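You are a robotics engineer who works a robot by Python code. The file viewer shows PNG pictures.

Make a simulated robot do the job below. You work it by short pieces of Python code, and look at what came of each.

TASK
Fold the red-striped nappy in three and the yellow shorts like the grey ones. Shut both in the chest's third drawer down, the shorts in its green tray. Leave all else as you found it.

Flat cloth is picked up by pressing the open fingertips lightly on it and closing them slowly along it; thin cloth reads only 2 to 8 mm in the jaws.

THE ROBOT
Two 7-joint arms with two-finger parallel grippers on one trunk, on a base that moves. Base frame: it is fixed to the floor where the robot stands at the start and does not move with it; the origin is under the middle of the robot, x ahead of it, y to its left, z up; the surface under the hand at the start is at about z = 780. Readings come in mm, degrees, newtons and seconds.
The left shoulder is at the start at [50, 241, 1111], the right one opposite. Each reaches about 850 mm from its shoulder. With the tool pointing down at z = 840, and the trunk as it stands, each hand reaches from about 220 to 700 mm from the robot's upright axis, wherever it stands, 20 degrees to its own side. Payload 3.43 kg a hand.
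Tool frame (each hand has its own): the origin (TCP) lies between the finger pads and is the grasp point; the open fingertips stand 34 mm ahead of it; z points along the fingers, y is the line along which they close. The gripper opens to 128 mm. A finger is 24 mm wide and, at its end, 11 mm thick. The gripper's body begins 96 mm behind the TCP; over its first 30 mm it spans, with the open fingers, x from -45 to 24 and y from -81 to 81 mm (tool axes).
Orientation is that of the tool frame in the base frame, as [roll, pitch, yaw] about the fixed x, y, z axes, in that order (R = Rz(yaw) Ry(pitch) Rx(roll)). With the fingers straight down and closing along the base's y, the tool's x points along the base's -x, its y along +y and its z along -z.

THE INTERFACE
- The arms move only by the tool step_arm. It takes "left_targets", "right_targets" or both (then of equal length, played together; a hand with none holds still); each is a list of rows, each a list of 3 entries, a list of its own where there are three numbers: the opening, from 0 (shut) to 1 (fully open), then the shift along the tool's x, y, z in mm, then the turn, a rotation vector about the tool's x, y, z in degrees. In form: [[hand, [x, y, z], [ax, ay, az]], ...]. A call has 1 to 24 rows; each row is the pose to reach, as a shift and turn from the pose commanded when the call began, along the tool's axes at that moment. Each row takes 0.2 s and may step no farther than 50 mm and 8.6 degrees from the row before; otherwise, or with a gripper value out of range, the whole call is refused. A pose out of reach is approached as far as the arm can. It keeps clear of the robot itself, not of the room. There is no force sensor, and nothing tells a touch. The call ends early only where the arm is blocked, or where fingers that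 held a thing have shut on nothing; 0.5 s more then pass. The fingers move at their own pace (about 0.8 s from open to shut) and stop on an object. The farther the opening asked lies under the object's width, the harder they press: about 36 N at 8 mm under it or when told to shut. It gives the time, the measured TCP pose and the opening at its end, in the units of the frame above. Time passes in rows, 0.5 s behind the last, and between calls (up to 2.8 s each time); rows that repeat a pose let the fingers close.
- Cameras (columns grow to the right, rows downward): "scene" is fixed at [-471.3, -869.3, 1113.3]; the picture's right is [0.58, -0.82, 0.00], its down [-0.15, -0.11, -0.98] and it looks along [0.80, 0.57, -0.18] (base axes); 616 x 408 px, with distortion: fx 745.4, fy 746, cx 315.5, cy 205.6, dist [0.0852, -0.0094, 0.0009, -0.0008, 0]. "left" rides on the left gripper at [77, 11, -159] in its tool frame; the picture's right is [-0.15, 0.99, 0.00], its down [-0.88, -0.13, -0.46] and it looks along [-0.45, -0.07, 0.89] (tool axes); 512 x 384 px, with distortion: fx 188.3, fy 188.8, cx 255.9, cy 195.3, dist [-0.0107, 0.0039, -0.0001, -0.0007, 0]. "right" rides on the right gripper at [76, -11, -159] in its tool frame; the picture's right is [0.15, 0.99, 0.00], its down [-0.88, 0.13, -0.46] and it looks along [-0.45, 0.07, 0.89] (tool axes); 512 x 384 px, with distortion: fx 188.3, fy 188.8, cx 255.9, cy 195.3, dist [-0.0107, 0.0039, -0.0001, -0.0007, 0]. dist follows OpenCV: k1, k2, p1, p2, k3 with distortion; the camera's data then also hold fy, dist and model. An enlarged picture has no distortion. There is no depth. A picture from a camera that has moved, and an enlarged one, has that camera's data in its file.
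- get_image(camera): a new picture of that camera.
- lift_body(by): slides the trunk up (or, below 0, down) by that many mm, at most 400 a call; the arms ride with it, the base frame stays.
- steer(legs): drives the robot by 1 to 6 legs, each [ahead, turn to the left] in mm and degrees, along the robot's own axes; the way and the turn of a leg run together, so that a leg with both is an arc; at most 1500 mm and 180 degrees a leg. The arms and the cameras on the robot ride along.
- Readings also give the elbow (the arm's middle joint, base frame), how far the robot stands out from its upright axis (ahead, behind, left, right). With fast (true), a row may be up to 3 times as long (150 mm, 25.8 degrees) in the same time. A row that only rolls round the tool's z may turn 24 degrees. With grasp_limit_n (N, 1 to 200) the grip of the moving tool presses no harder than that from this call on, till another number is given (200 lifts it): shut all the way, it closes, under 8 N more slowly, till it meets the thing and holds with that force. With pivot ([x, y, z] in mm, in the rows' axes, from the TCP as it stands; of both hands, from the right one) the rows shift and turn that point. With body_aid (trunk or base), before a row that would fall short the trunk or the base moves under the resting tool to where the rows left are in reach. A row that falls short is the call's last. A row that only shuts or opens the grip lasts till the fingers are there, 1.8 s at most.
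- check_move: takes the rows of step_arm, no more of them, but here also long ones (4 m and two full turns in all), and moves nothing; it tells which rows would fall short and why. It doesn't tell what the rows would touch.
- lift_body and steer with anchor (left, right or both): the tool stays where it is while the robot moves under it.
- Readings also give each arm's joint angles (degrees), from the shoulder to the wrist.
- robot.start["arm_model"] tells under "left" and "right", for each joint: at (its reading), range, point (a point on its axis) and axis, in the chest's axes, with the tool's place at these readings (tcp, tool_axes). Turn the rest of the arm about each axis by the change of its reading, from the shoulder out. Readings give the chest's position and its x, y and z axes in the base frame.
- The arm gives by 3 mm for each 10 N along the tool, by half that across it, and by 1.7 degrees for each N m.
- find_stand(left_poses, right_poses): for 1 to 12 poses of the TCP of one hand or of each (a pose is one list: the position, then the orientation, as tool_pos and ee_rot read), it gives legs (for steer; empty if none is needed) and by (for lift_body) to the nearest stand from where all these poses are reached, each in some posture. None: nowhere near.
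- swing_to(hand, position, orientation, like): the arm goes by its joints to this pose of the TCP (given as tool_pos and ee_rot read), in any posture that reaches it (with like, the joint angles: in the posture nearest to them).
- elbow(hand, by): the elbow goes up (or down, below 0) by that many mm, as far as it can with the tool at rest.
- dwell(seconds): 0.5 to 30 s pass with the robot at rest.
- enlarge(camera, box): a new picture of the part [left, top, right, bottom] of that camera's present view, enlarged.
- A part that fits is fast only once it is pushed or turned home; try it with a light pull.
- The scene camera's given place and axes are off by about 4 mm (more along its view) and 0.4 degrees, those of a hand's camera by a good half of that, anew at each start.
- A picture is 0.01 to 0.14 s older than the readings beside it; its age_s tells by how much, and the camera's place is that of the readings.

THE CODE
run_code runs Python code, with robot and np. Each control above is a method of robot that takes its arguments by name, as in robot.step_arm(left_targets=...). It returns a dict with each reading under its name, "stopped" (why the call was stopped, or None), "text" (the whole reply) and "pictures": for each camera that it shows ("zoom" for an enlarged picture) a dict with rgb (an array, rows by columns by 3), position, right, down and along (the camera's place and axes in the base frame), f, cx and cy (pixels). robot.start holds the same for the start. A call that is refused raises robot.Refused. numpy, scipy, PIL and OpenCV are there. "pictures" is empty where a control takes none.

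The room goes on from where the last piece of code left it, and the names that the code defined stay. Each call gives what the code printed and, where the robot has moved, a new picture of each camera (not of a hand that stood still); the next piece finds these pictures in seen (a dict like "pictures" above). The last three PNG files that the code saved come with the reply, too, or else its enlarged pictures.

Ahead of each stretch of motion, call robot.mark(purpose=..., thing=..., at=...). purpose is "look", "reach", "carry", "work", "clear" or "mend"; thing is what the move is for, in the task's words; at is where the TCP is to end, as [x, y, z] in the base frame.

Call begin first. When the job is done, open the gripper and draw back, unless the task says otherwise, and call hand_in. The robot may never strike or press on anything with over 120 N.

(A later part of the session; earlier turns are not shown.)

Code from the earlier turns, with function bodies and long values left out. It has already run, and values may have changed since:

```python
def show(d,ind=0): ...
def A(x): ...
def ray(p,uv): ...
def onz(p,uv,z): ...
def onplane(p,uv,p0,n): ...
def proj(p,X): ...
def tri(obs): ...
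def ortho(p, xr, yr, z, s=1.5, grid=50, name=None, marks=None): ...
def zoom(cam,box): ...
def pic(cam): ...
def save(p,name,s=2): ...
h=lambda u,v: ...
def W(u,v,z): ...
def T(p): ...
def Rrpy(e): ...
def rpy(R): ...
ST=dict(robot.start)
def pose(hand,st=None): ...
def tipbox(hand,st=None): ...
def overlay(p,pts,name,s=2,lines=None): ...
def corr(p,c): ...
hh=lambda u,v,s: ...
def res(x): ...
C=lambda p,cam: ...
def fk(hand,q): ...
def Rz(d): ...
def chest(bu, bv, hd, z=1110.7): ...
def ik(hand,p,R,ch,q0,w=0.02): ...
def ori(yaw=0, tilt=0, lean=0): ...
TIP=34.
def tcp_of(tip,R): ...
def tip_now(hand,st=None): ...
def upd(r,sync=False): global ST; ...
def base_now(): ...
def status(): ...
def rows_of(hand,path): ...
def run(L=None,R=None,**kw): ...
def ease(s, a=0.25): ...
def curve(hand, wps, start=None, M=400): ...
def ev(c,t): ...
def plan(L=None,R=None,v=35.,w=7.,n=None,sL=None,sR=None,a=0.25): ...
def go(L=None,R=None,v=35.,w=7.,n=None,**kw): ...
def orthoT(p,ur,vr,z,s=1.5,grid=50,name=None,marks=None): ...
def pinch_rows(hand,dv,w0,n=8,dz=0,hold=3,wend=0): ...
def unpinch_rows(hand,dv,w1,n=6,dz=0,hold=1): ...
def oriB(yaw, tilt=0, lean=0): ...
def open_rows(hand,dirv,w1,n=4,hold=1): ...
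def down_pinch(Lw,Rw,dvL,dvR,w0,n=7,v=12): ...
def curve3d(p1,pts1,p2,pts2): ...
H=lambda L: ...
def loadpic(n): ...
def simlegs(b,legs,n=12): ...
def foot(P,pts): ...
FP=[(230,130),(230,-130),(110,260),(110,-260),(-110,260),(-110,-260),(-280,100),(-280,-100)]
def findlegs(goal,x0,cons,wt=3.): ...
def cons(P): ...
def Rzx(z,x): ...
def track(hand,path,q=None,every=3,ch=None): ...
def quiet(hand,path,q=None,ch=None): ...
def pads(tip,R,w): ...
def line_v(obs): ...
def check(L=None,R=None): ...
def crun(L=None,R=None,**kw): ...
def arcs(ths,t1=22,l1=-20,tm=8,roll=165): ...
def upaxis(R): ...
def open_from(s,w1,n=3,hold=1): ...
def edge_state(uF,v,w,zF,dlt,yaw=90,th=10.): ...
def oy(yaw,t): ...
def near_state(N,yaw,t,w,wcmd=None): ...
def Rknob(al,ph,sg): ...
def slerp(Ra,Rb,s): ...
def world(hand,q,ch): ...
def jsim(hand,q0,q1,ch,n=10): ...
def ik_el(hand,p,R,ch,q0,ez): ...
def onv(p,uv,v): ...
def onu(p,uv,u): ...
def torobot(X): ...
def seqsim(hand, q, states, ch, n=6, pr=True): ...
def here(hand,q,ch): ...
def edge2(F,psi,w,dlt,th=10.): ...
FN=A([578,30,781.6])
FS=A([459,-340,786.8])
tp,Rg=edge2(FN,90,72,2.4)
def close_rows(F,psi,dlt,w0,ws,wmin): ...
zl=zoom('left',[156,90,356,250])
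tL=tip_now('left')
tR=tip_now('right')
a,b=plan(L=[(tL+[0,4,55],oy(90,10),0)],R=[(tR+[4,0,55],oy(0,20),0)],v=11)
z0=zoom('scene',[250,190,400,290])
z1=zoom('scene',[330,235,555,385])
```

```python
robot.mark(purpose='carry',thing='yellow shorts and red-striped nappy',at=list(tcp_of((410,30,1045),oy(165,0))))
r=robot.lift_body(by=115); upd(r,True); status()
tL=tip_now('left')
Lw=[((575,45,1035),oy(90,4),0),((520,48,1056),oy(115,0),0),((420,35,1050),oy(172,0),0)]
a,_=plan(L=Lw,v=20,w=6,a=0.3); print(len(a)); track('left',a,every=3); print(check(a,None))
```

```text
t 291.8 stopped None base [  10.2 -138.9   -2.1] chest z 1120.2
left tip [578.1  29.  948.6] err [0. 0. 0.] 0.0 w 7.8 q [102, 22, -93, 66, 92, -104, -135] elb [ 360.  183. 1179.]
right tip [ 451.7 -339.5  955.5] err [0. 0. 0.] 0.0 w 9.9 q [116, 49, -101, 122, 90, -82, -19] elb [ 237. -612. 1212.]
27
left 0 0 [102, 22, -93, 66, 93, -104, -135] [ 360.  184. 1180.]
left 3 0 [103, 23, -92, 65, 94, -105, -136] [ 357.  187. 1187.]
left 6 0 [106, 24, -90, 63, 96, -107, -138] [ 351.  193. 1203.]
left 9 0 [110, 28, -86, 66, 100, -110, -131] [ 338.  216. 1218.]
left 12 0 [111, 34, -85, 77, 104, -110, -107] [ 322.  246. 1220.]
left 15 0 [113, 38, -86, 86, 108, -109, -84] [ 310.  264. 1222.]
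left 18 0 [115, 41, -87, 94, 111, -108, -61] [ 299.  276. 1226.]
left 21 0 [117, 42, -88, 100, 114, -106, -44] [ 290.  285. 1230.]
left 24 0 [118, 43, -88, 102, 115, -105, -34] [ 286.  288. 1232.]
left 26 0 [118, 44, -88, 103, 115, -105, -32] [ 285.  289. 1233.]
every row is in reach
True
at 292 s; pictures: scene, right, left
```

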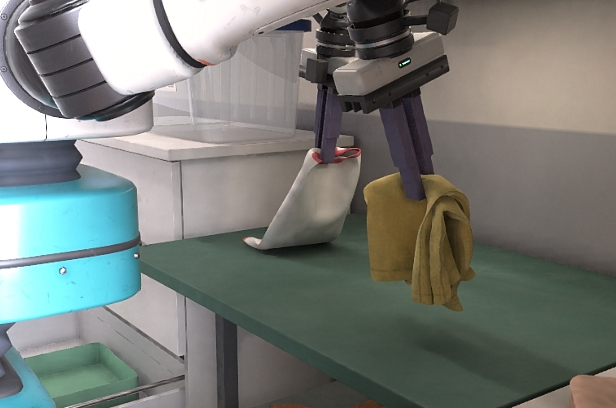

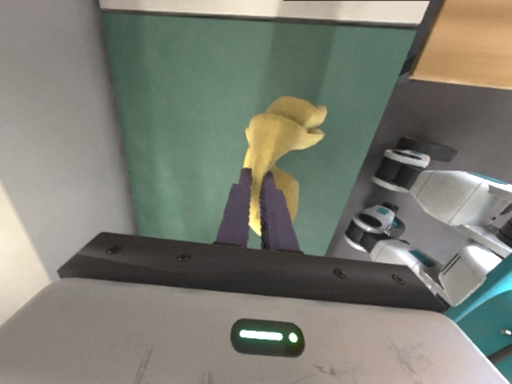

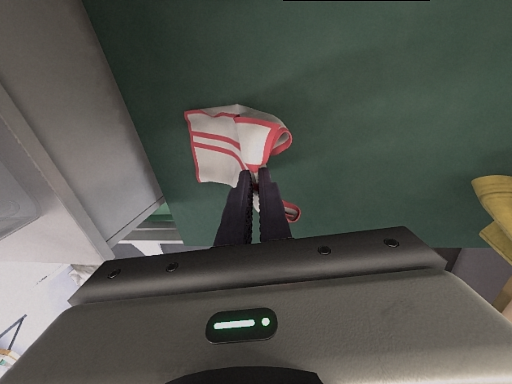

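```python
Lw=[((545,34,944),oy(90,8),0),((500,42,990),oy(94,5),0),((462,42,1050),oy(120,0),0),((420,35,1052),oy(172,0),0)]
a,_=plan(L=Lw,v=20,w=6.5,a=0.25); print(len(a))
for p,R,o in a[::2]: print('tip',T(p+R[:,2]*TIP).round(),'wrist',T(p-R[:,2]*236).round(),'cam',T(p+R@A([77,11,-159])).round())
if len(a)<=24:
    r=crun(a,None); status()
    z1=zoom('scene',[160,40,500,320]); save(z1,'z1.png',2)
```

```text
24
tip [577.  29. 948.] wrist [ 578.  -17. 1214.] cam [ 655.  -15. 1136.]
tip [564.  31. 945.] wrist [ 565.  -12. 1211.] cam [ 642.  -11. 1133.]
tip [539.  35. 946.] wrist [ 539.   -1. 1213.] cam [ 616.   -1. 1136.]
tip [514.  41. 972.] wrist [ 514.   12. 1241.] cam [ 592.   12. 1163.]
tip [ 491.   42. 1004.] wrist [ 493.   24. 1274.] cam [ 570.   27. 1196.]
tip [ 475.   42. 1037.] wrist [ 476.   37. 1307.] cam [ 552.   52. 1230.]
tip [ 461.   42. 1050.] wrist [ 461.   42. 1320.] cam [ 533.   72. 1243.]
tip [ 449.   41. 1051.] wrist [ 448.   41. 1321.] cam [ 512.   87. 1244.]
tip [ 438.   39. 1052.] wrist [ 438.   40. 1322.] cam [ 490.   98. 1245.]
tip [ 429.   37. 1052.] wrist [ 429.   38. 1322.] cam [ 467.  105. 1245.]
tip [ 423.   36. 1052.] wrist [ 423.   36. 1322.] cam [ 451.  109. 1245.]
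tip [ 420.   35. 1052.] wrist [ 420.   35. 1322.] cam [ 443.  110. 1245.]
every row is in reach
t 298.5 stopped None base [  10.3 -138.8   -2.1] chest z 1120.4
left tip [ 421.    33.8 1053.7] err [ 0.8 -1.2  1.7] 0.4 w 6.5 q [125, 43, -97, 103, 119, -101, -35] elb [ 273.  288. 1257.]
right tip [ 452.6 -339.9  956.2] err [ 0.9 -0.4  0.7] 0.1 w 9.9 q [116, 49, -101, 122, 90, -82, -19] elb [ 237. -612. 1213.]
at 299 s; pictures: scene, left, z1.png
```

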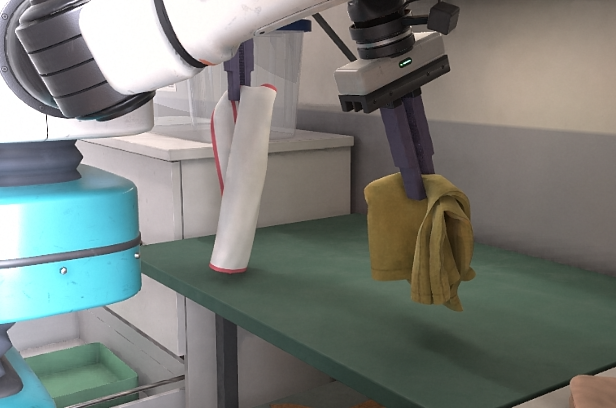

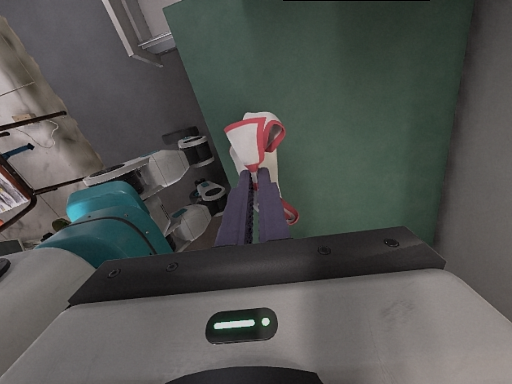

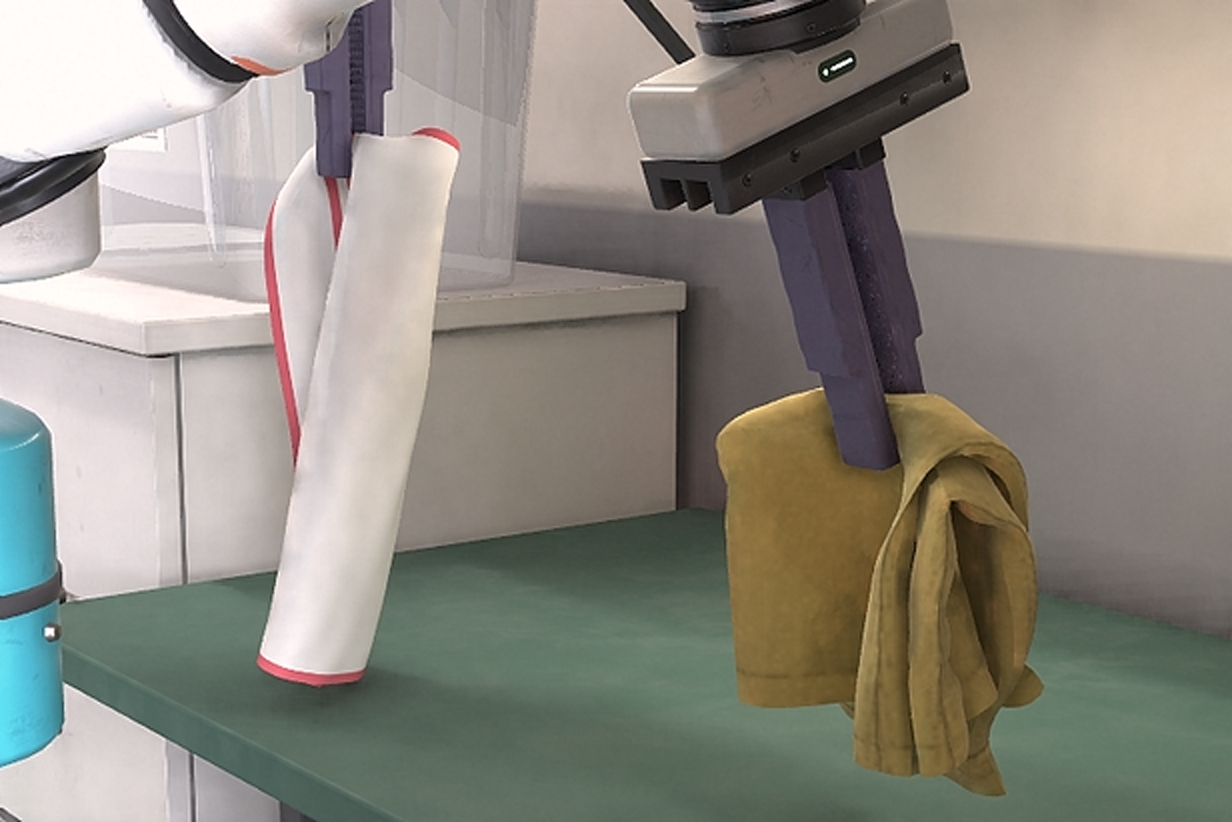

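```python
zl=zoom('left',[190,90,330,235]); save(zl,'zl.png',2)
z1=zoom('scene',[170,60,340,290]); save(z1,'z1.png',2)
pr=pic('right'); save(pr,'r.png',2)
```

```text
at 300 s; pictures: zl.png, z1.png, r.png
```

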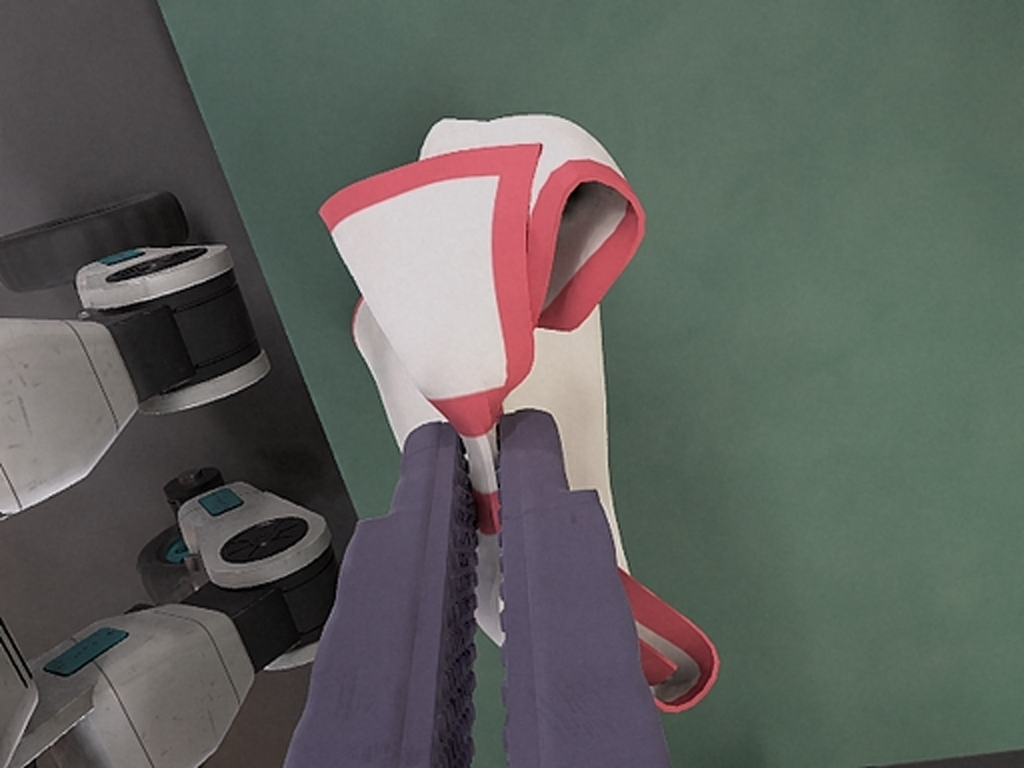

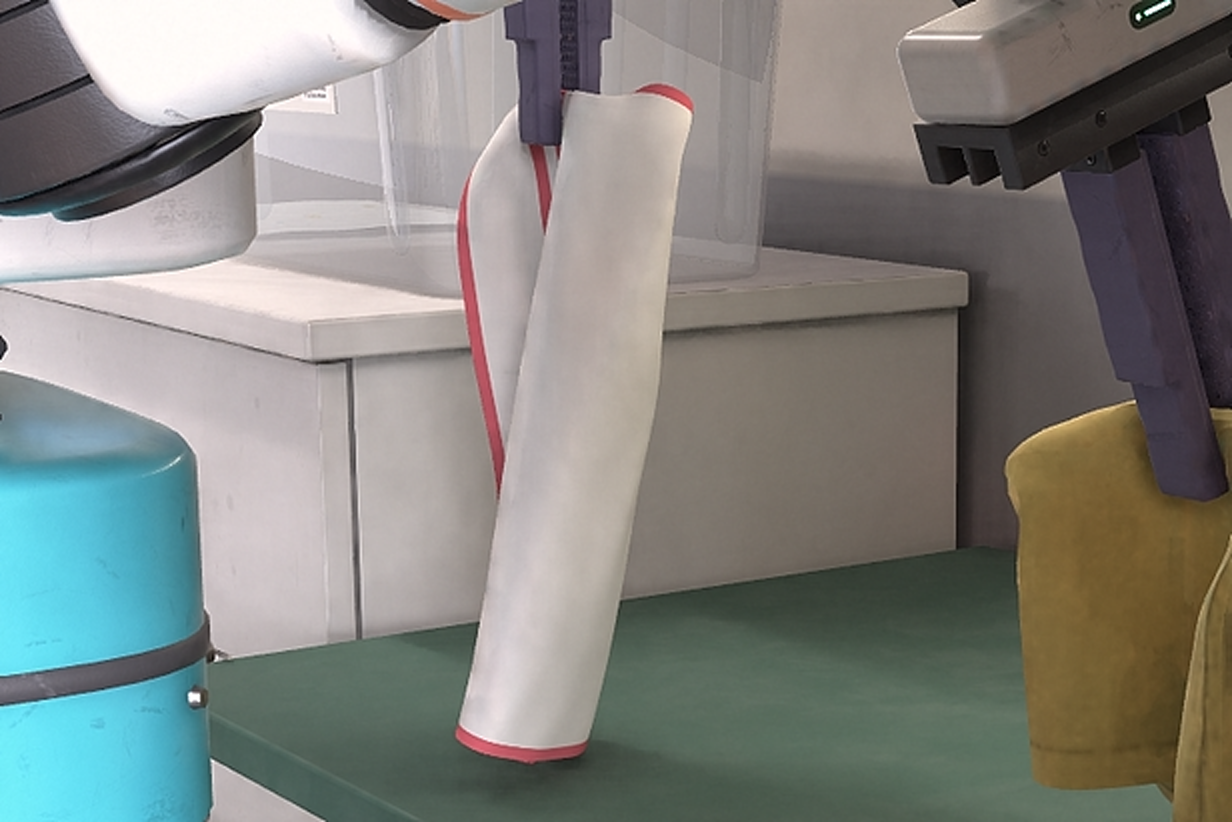

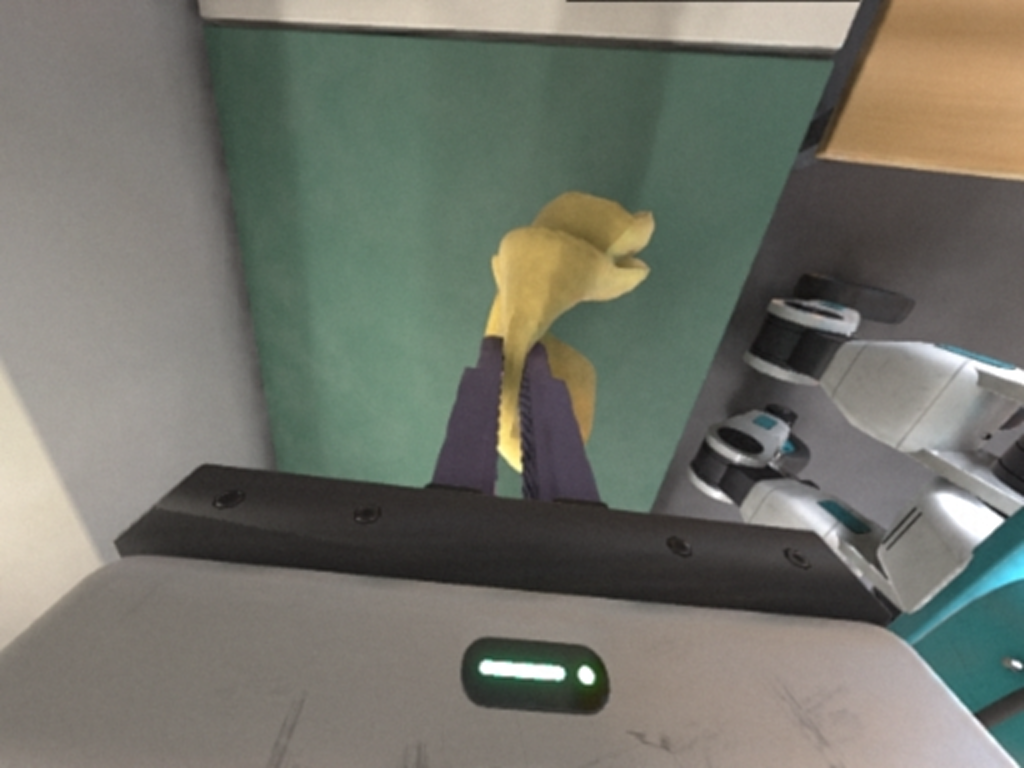

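```python
pl=pic('left'); cl=C(pl,'left')
orthoT(cl,(-1100,400),(-600,1500),0,s=0.55,grid=200,name='o.png')
zl=zoom('left',[0,0,200,260]); save(zl,'zl.png',2)
for nm in ['L0','R0','P26','Hl','Hr']:
    g=globals().get(nm)
    if isinstance(g,dict) and 'rgb' in g: print(nm,T(g['position']).round(),T(g['along']).round(2))
```

```text
L0 [ 348.  105. 1186.] [ 0.45  0.08 -0.89]
R0 [ 418. -374. 1148.] [ 0.4   0.21 -0.89]
P26 [ 400. -434. 1148.] [ 0.44  0.13 -0.89]
Hl [ 431.  -99. 1143.] [ 0.4  -0.2  -0.89]
Hr [ 289. -453. 1141.] [ 0.45 -0.09 -0.89]
at 300 s; pictures: o.png, zl.png
```

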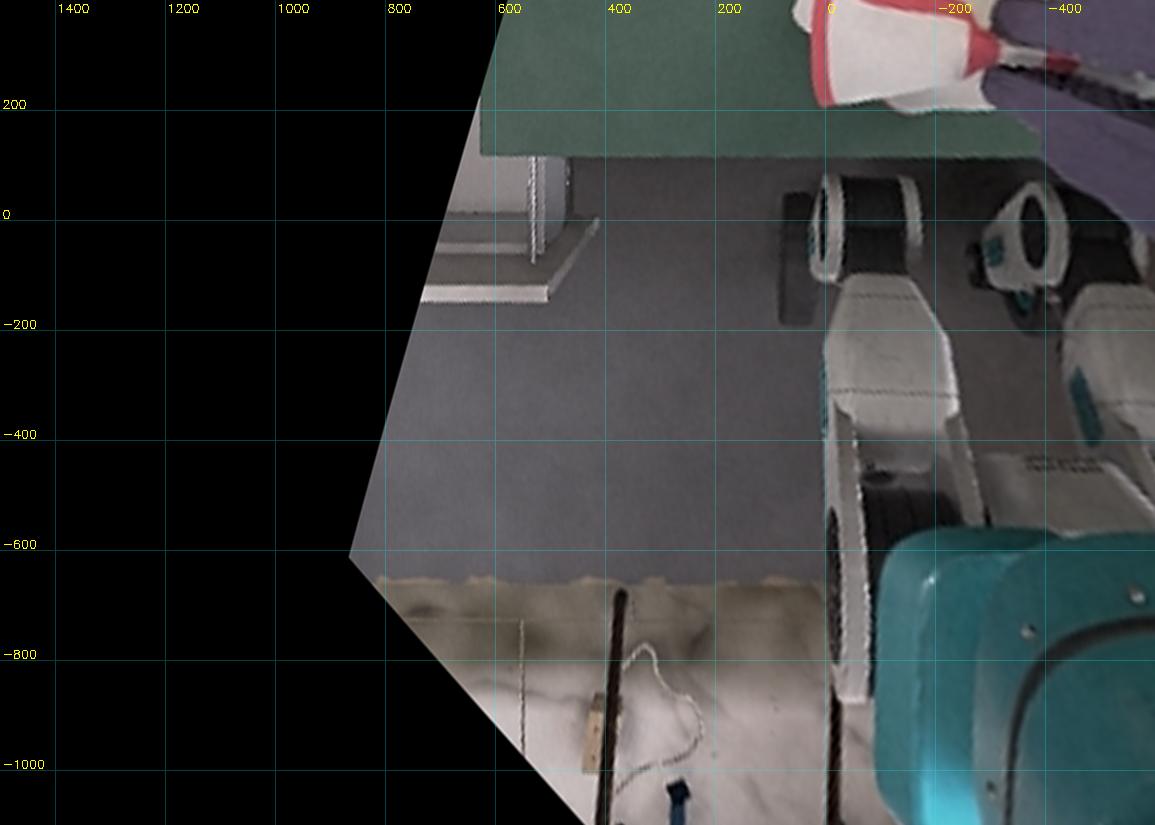

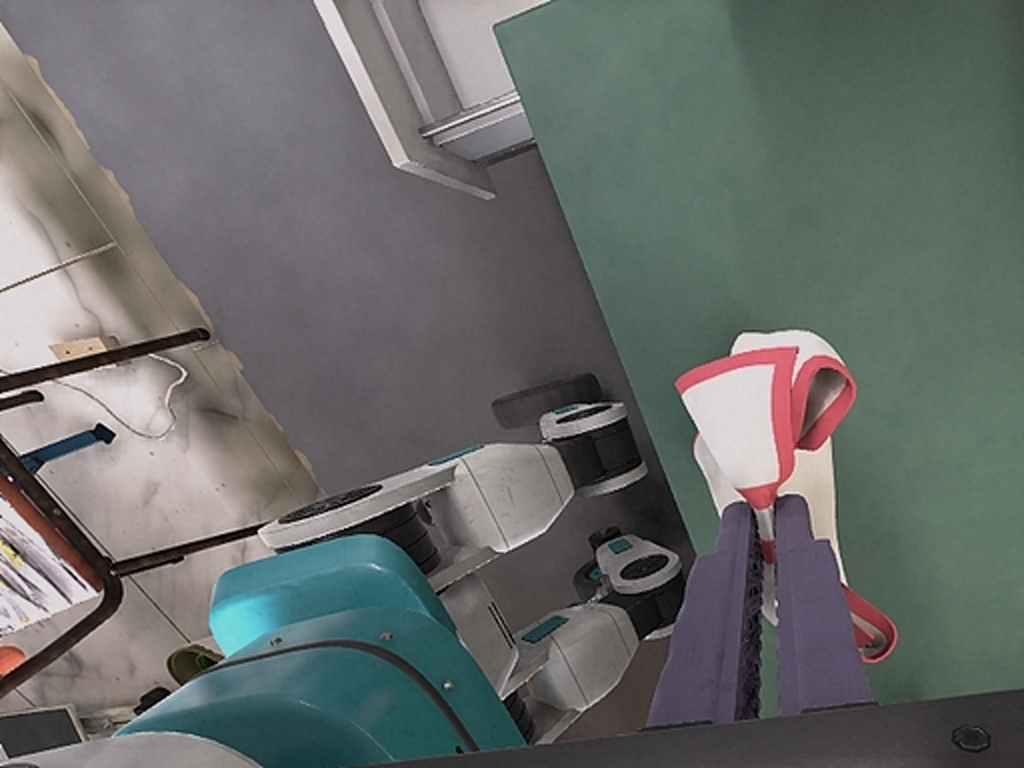

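```python
cz=C(zl,'left')
ft=T(onz(cz,H([(205,335)]),0))[0]; print('foot',ft.round())
print('top corner at foot u',onu(cz,H([(110,572),(0,440)]),ft[0]).round().tolist())
zq=zoom('left',[0,130,110,330]); save(zq,'zq.png',2)
def cons(P):
    U_,V_=foot(P,FP); d=np.where(V_>300,45-U_,np.maximum(45-U_,np.minimum(280-U_,300-V_)))
    # distance of the axis from the drawer's corner and knob
    return np.r_[d.min(1),np.hypot(P[:,0]-100,P[:,1]-335)-310,U_.min(1)+560,1080-V_.max(1),V_.min(1)+455]
for x0 in ([[0,115],[420,-10],[420,-40],[0,-58]],[[-100,60],[400,60],[500,-70],[0,-45]],[[-200,100],[700,-10],[0,-83]]):
    legs,ok=findlegs((-205,730,5),x0,cons,wt=2.5); P=simlegs(base_now(),legs); print(legs.tolist(),ok,np.abs(legs).sum(0),P[::6].round().tolist())
```

```text
foot [-681.  368.    0.]
top corner at foot u [[-681.0, 29.0, 441.0], [-681.0, 246.0, 428.0]]
[[-24.9, 111.7], [434.5, 15.9], [491.8, -59.0], [61.4, -61.6]] True [1012.6  248.2] [[10.0, -139.0, -2.0], [-1.0, -144.0, 54.0], [-2.0, -156.0, 110.0], [-89.0, 43.0, 118.0], [-203.0, 228.0, 126.0], [-289.0, 456.0, 96.0], [-252.0, 696.0, 66.0], [-233.0, 720.0, 36.0], [-204.0, 730.0, 5.0]]
[[-160.4, 47.2], [392.1, 93.4], [585.4, -77.6], [55.7, -56.1]] False [1193.6  274.3] [[10.0, -139.0, -2.0], [-68.0, -152.0, 22.0], [-135.0, -196.0, 45.0], [-65.0, -19.0, 92.0], [-146.0, 154.0, 138.0], [-286.0, 405.0, 100.0], [-237.0, 688.0, 61.0], [-218.0, 709.0, 33.0], [-192.0, 717.0, 5.0]]
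[[-99.3, 109.5], [643.7, 7.8], [227.4, -110.2]] False [970.4 227.5] [[10.0, -139.0, -2.0], [-33.0, -159.0, 53.0], [-41.0, -206.0, 107.0], [-148.0, 97.0, 111.0], [-275.0, 393.0, 115.0], [-270.0, 502.0, 60.0], [-178.0, 561.0, 5.0]]
at 300 s; pictures: zq.png
```

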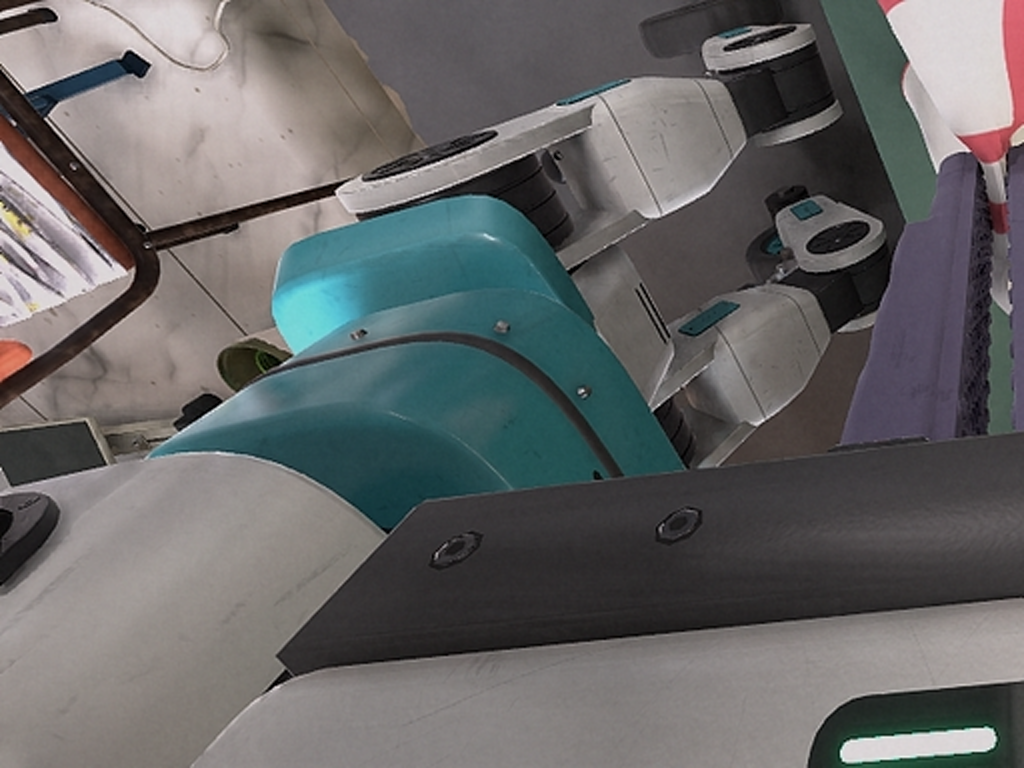

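```python
b0=base_now()
elR=torobot(A([ST['right_elbow']]))[0]; elL=torobot(A([ST['left_elbow']]))[0]; tR_=torobot(A([W(*tip_now('right'))]))[0]; tL_=torobot(A([W(*tip_now('left'))]))[0]
print(elR.round(),elL.round(),tR_.round(),tL_.round())
def cons(P):
    U_,V_=foot(P,FP); d=np.where(V_>300,60-U_,np.maximum(60-U_,np.minimum(290-U_,300-V_)))
    eu,ev_=foot(P,[elR[:2]]); hu,hv=foot(P,[tR_[:2],tL_[:2]])
    return np.r_[d.min(1),np.hypot(P[:,0]-100,P[:,1]-335)-310,U_.min(1)+540,1080-V_.max(1),V_.min(1)+460,485-eu[:,0],np.maximum(330-hu,230-hv).min(1)]
for x0 in ([[-70,20],[60,100],[760,-35],[40,-78]],[[-90,60],[380,68],[560,-60],[30,-61]],[[-80,110],[430,15],[490,-55],[60,-63]]):
    legs,ok=findlegs((-205,730,5),x0,cons,wt=2.5); P=simlegs(base_now(),legs); print(legs.tolist(),ok,cons(P).min().round(1),np.abs(legs).sum(0),P[::6].round().tolist())
```

```text
[ 244. -465. 1213.] [ 247.  436. 1257.] [ 449. -185.  956.] [ 404.  188. 1054.]
[[-69.6, 59.8], [167.6, 69.4], [729.5, -40.5], [88.7, -81.5]] True -0.5 [1055.4  251.2] [[10.0, -139.0, -2.0], [-23.0, -146.0, 28.0], [-49.0, -170.0, 58.0], [-27.0, -90.0, 92.0], [-55.0, -12.0, 127.0], [-220.0, 311.0, 107.0], [-262.0, 671.0, 87.0], [-245.0, 711.0, 46.0], [-206.0, 730.0, 5.0]]
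[[-176.5, 46.4], [402.4, 88.9], [582.5, -69.9], [44.1, -58.3]] False -13.5 [1205.5  263.5] [[10.0, -139.0, -2.0], [-76.0, -153.0, 21.0], [-150.0, -201.0, 44.0], [-72.0, -21.0, 89.0], [-142.0, 163.0, 133.0], [-267.0, 421.0, 98.0], [-221.0, 704.0, 63.0], [-206.0, 721.0, 34.0], [-186.0, 728.0, 5.0]]
[[-80.0, 110.0], [535.3, 6.9], [373.2, -42.7], [46.2, -67.3]] False -30.5 [1034.7  226.9] [[10.0, -139.0, -2.0], [-25.0, -155.0, 53.0], [-31.0, -193.0, 108.0], [-121.0, 59.0, 111.0], [-226.0, 305.0, 115.0], [-271.0, 485.0, 93.0], [-248.0, 669.0, 72.0], [-235.0, 688.0, 38.0], [-214.0, 696.0, 5.0]]
at 300 s; pictures: none, as the robot has not moved
```

```python
robot.mark(purpose='carry',thing='yellow shorts and red-striped nappy',at=list(W(258,585,990)))
r=robot.steer(legs=[[-70,60],[168,69],[730,-40.5],[88,-81.5]]); upd(r,True); status()
pl=pic('left'); pr=pic('right'); save(pl,'l.png'); save(pr,'r.png')
```

```text
t 313.0 stopped None base [-194.   707.8    2.5] chest z 1120.4
left tip [ 201.6  917.7 1054.2] err [0. 0. 0.] 0.0 w 4.4 q [125, 43, -96, 103, 118, -101, -34] elb [  33. 1158. 1256.]
right tip [265.2 548.  955.9] err [0. 0. 0.] 0.0 w 7.3 q [116, 49, -101, 123, 90, -82, -19] elb [  73.  257. 1211.]
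at 313 s; pictures: scene, right, left, l.png, r.png
```

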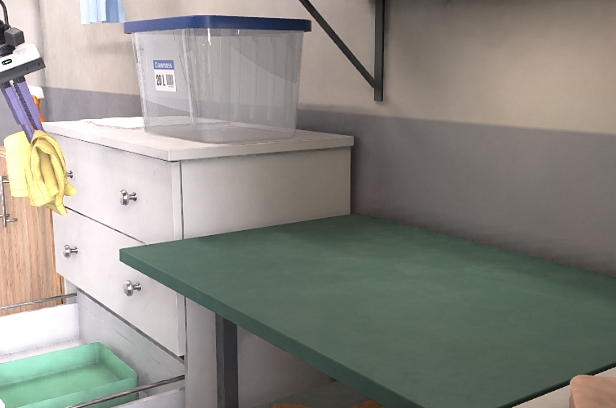

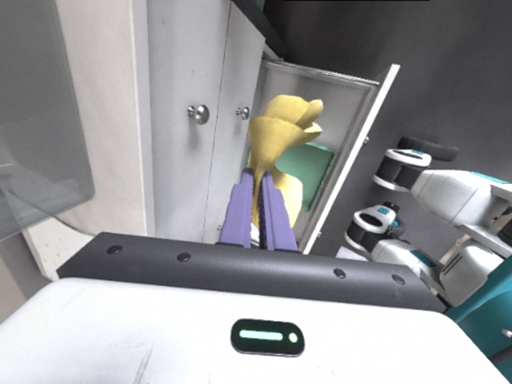

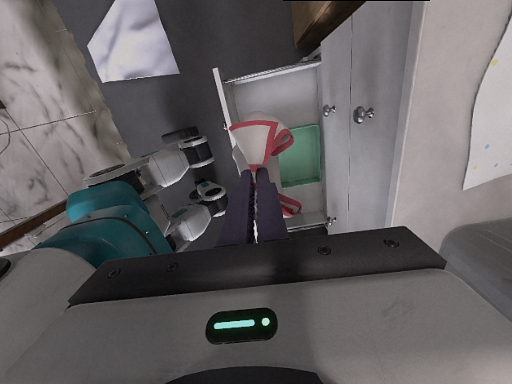

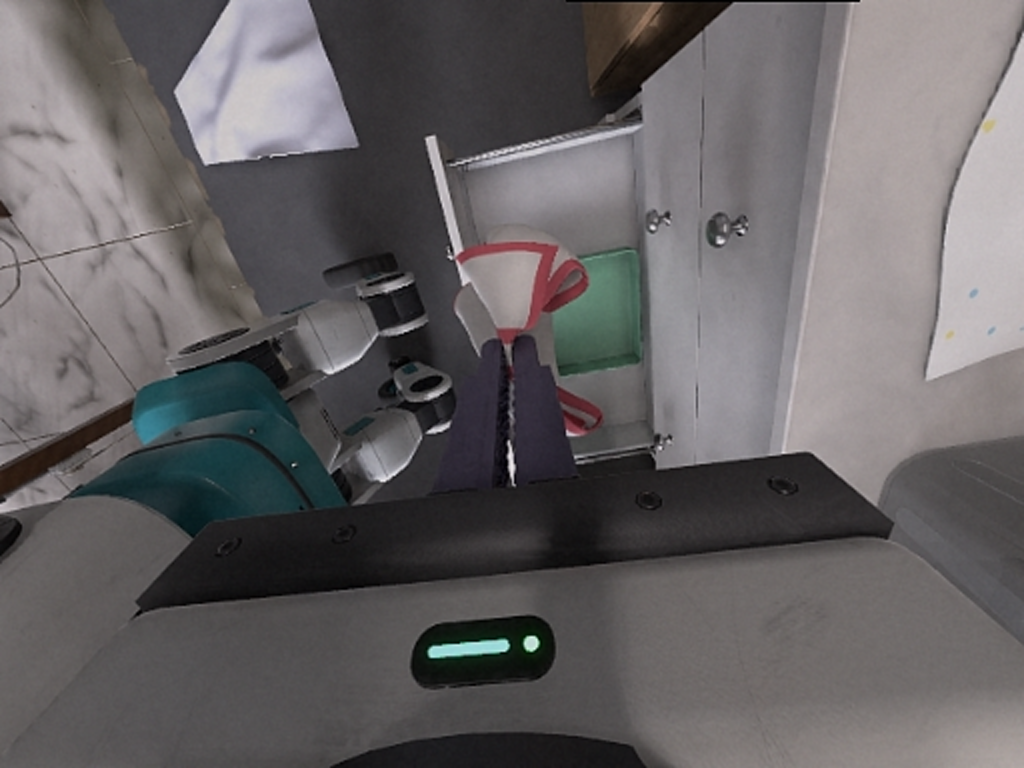

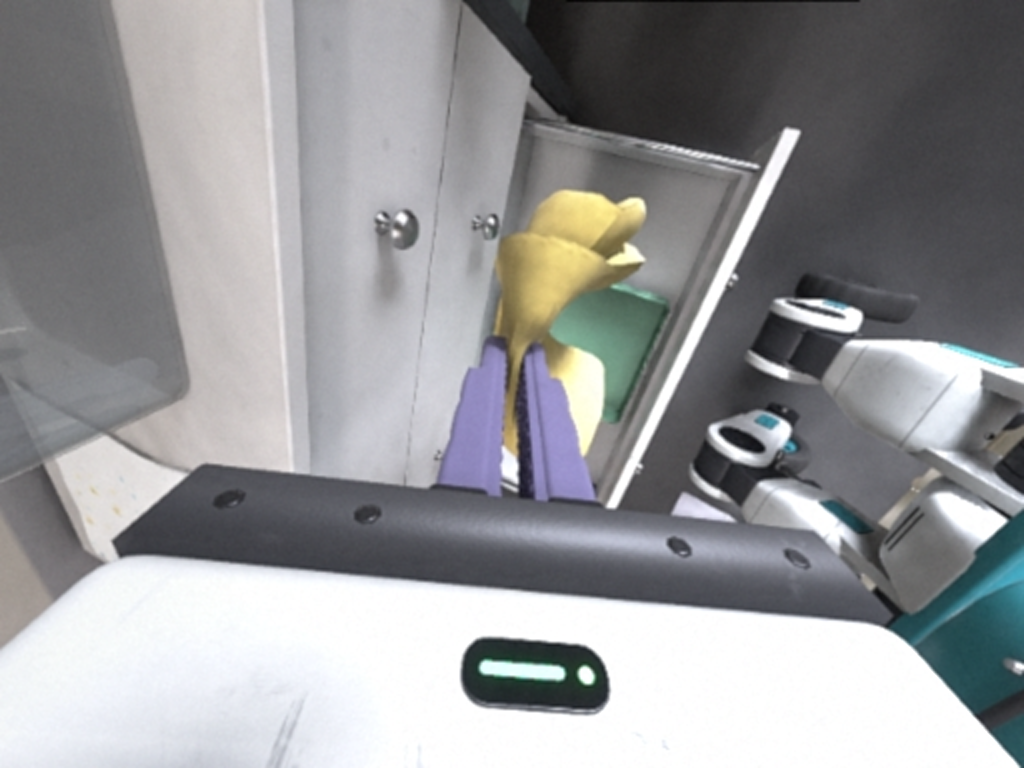

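```python
zl=zoom('left',[190,90,330,235]); save(zl,'zl.png',2)
z1=zoom('scene',[0,105,130,225]); save(z1,'z1.png',2)
zr=zoom('right',[210,80,350,250]); save(zr,'zr.png',2)
cl=C(pl,'left'); cr=C(pr,'right')
for nm,a_,b_ in [('knob2R',(657,440),(490,226)),('knob2L',(651,222),(437,456))]:
    X,e=tri([(cl,h(*a_)),(cr,h(*b_))]); print(nm,T(X).round(1),e)
print('L cam knobs on z',T(onz(cl,H([(651,222)]),638)).round(),T(onz(cl,H([(718,230)]),836)).round(),T(onz(cr,H([(490,226)]),638)).round(),T(onz(cr,H([(404,229)]),836)).round())
print('panel top corners',T(onz(cl,H([(427,137),(436,137)]),535)).round().tolist(),T(onz(cr,H([(799,130),(785,128)]),535)).round().tolist())
```

```text
knob2R [420.6 520.5 629.7] [2.7 2.7]
knob2L [430.7 921.2 635.5] [11.8 11.8]
L cam knobs on z [[418. 923. 638.]] [[419. 925. 836.]] [[420. 520. 638.]] [[418. 520. 836.]]
panel top corners [[107.0, 1107.0, 535.0], [121.0, 1104.0, 535.0]] [[104.0, 338.0, 535.0], [119.0, 338.0, 535.0]]
at 318 s; pictures: zl.png, z1.png, zr.png
```

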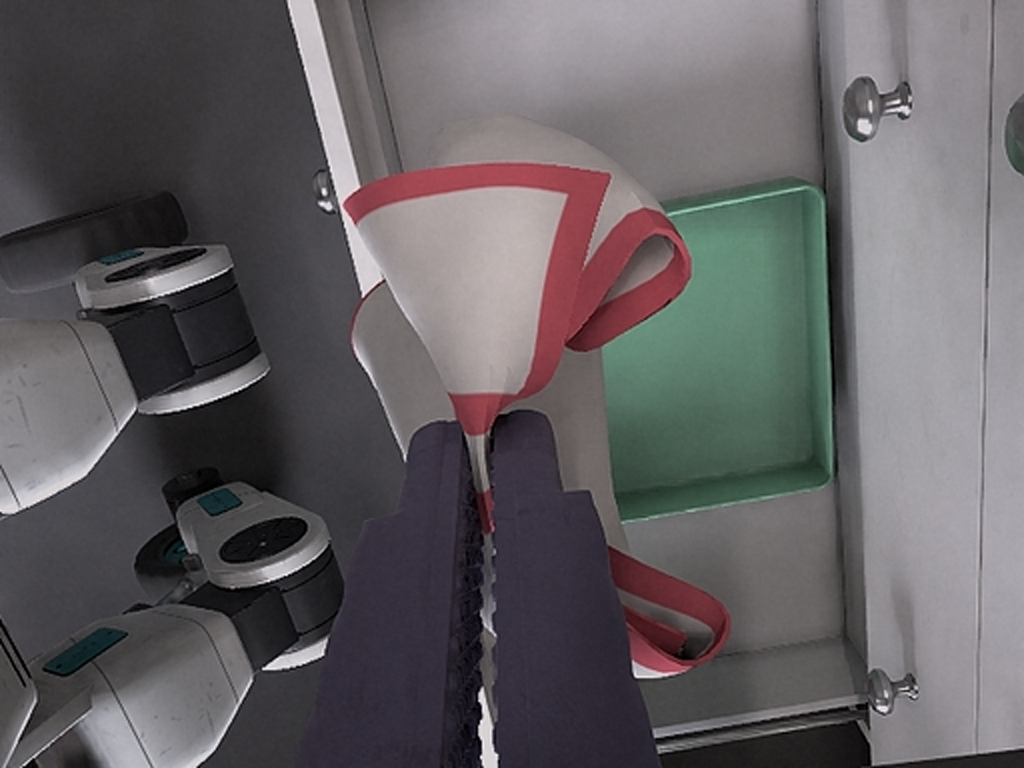

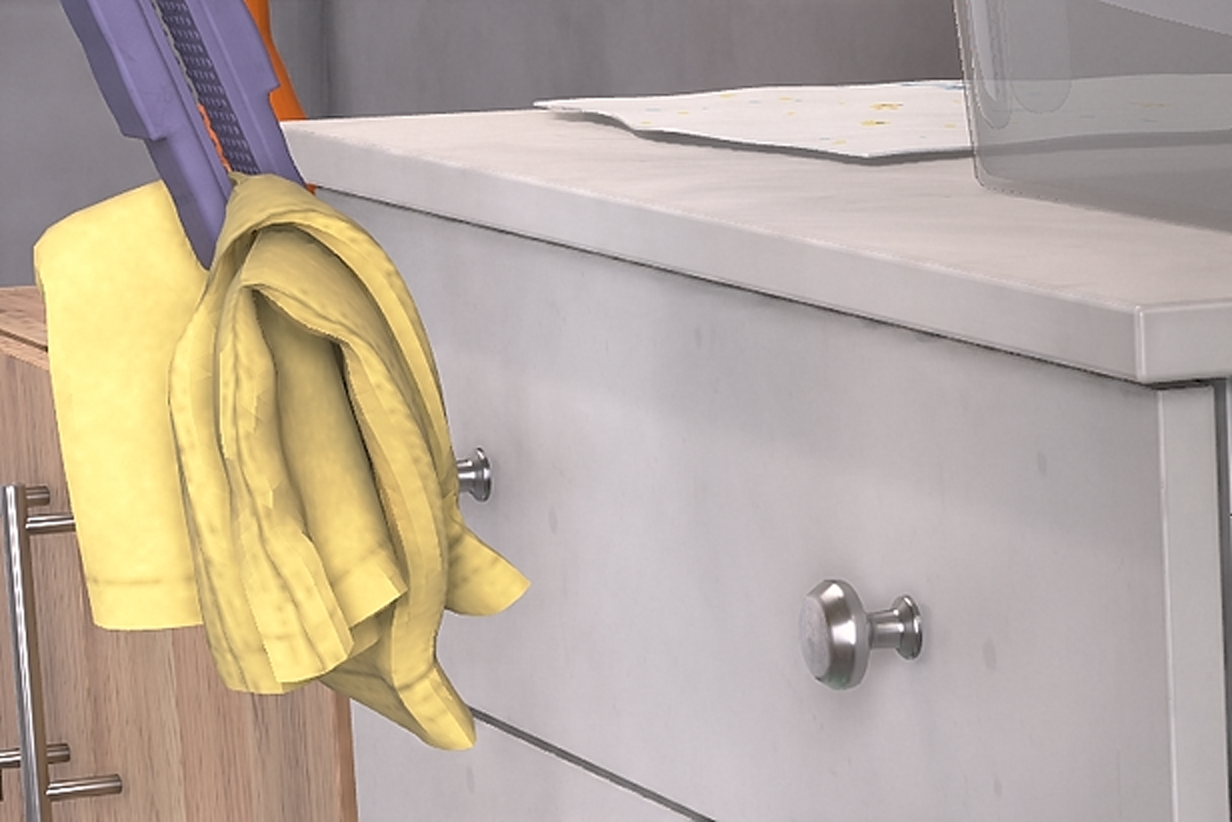

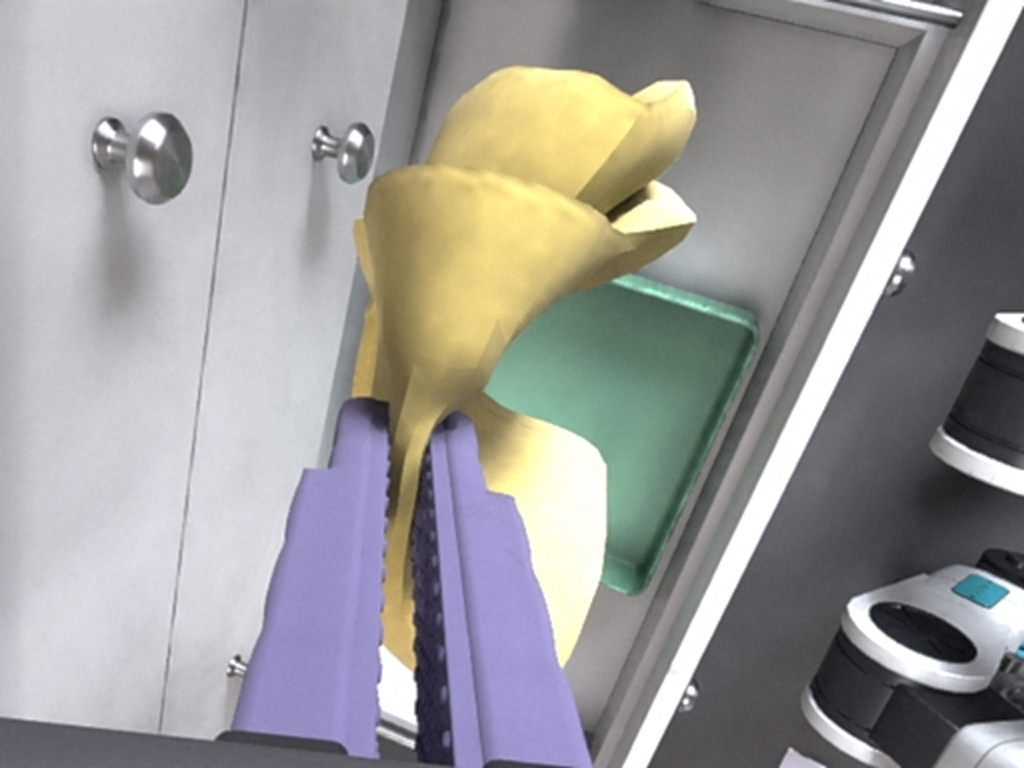

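```python
robot.mark(purpose='carry',thing='yellow shorts and red-striped nappy',at=list(tcp_of((415,727,520),oy(0,44))))
r=robot.lift_body(by=-220); upd(r,True); status()
Lw=[((196,950,760),oy(180,0),0),((188,953,660),oy(180,0),0),((156,953,608),oy(180,-2),0)]
Rw=[((310,690,690),oy(0,30),0),((375,727,575),oy(0,42),0),((413,727,520),oy(0,44),0)]
a,b=plan(L=Lw,R=Rw,v=24,a=0.3); print(len(a))
r=crun(a,b); status()
zl=zoom('left',[136,40,376,240]); save(zl,'zl.png',2)
z1=zoom('scene',[0,270,200,408]); save(z1,'z1.png',2)
zr=zoom('right',[136,40,376,240]); save(zr,'zr.png',2)
```

```text
t 321.2 stopped None base [-194.   707.8    2.5] chest z 900.3
left tip [202.3 917.8 834.4] err [0. 0. 0.] 0.0 w 4.4 q [125, 43, -97, 103, 118, -101, -34] elb [  33. 1158. 1036.]
right tip [266.  547.8 736.6] err [0. 0. 0.] 0.0 w 7.3 q [116, 49, -101, 123, 90, -82, -19] elb [ 73. 257. 992.]
22
every row is in reach
t 326.2 stopped None base [-194.   707.8    2.5] chest z 900.5
left tip [155.6 953.1 607.3] err [-0.5  0.2 -0.7] 0.3 w 4.4 q [105, 58, -112, 128, 89, -77, -23] elb [   7. 1213.  940.]
right tip [411.5 727.6 518.9] err [-1.4  0.7 -1. ] 0.4 w 7.3 q [86, 4, -121, 84, 39, -64, 19] elb [176. 476. 871.]
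at 326 s; pictures: scene, right, left, zl.png, z1.png, zr.png
```

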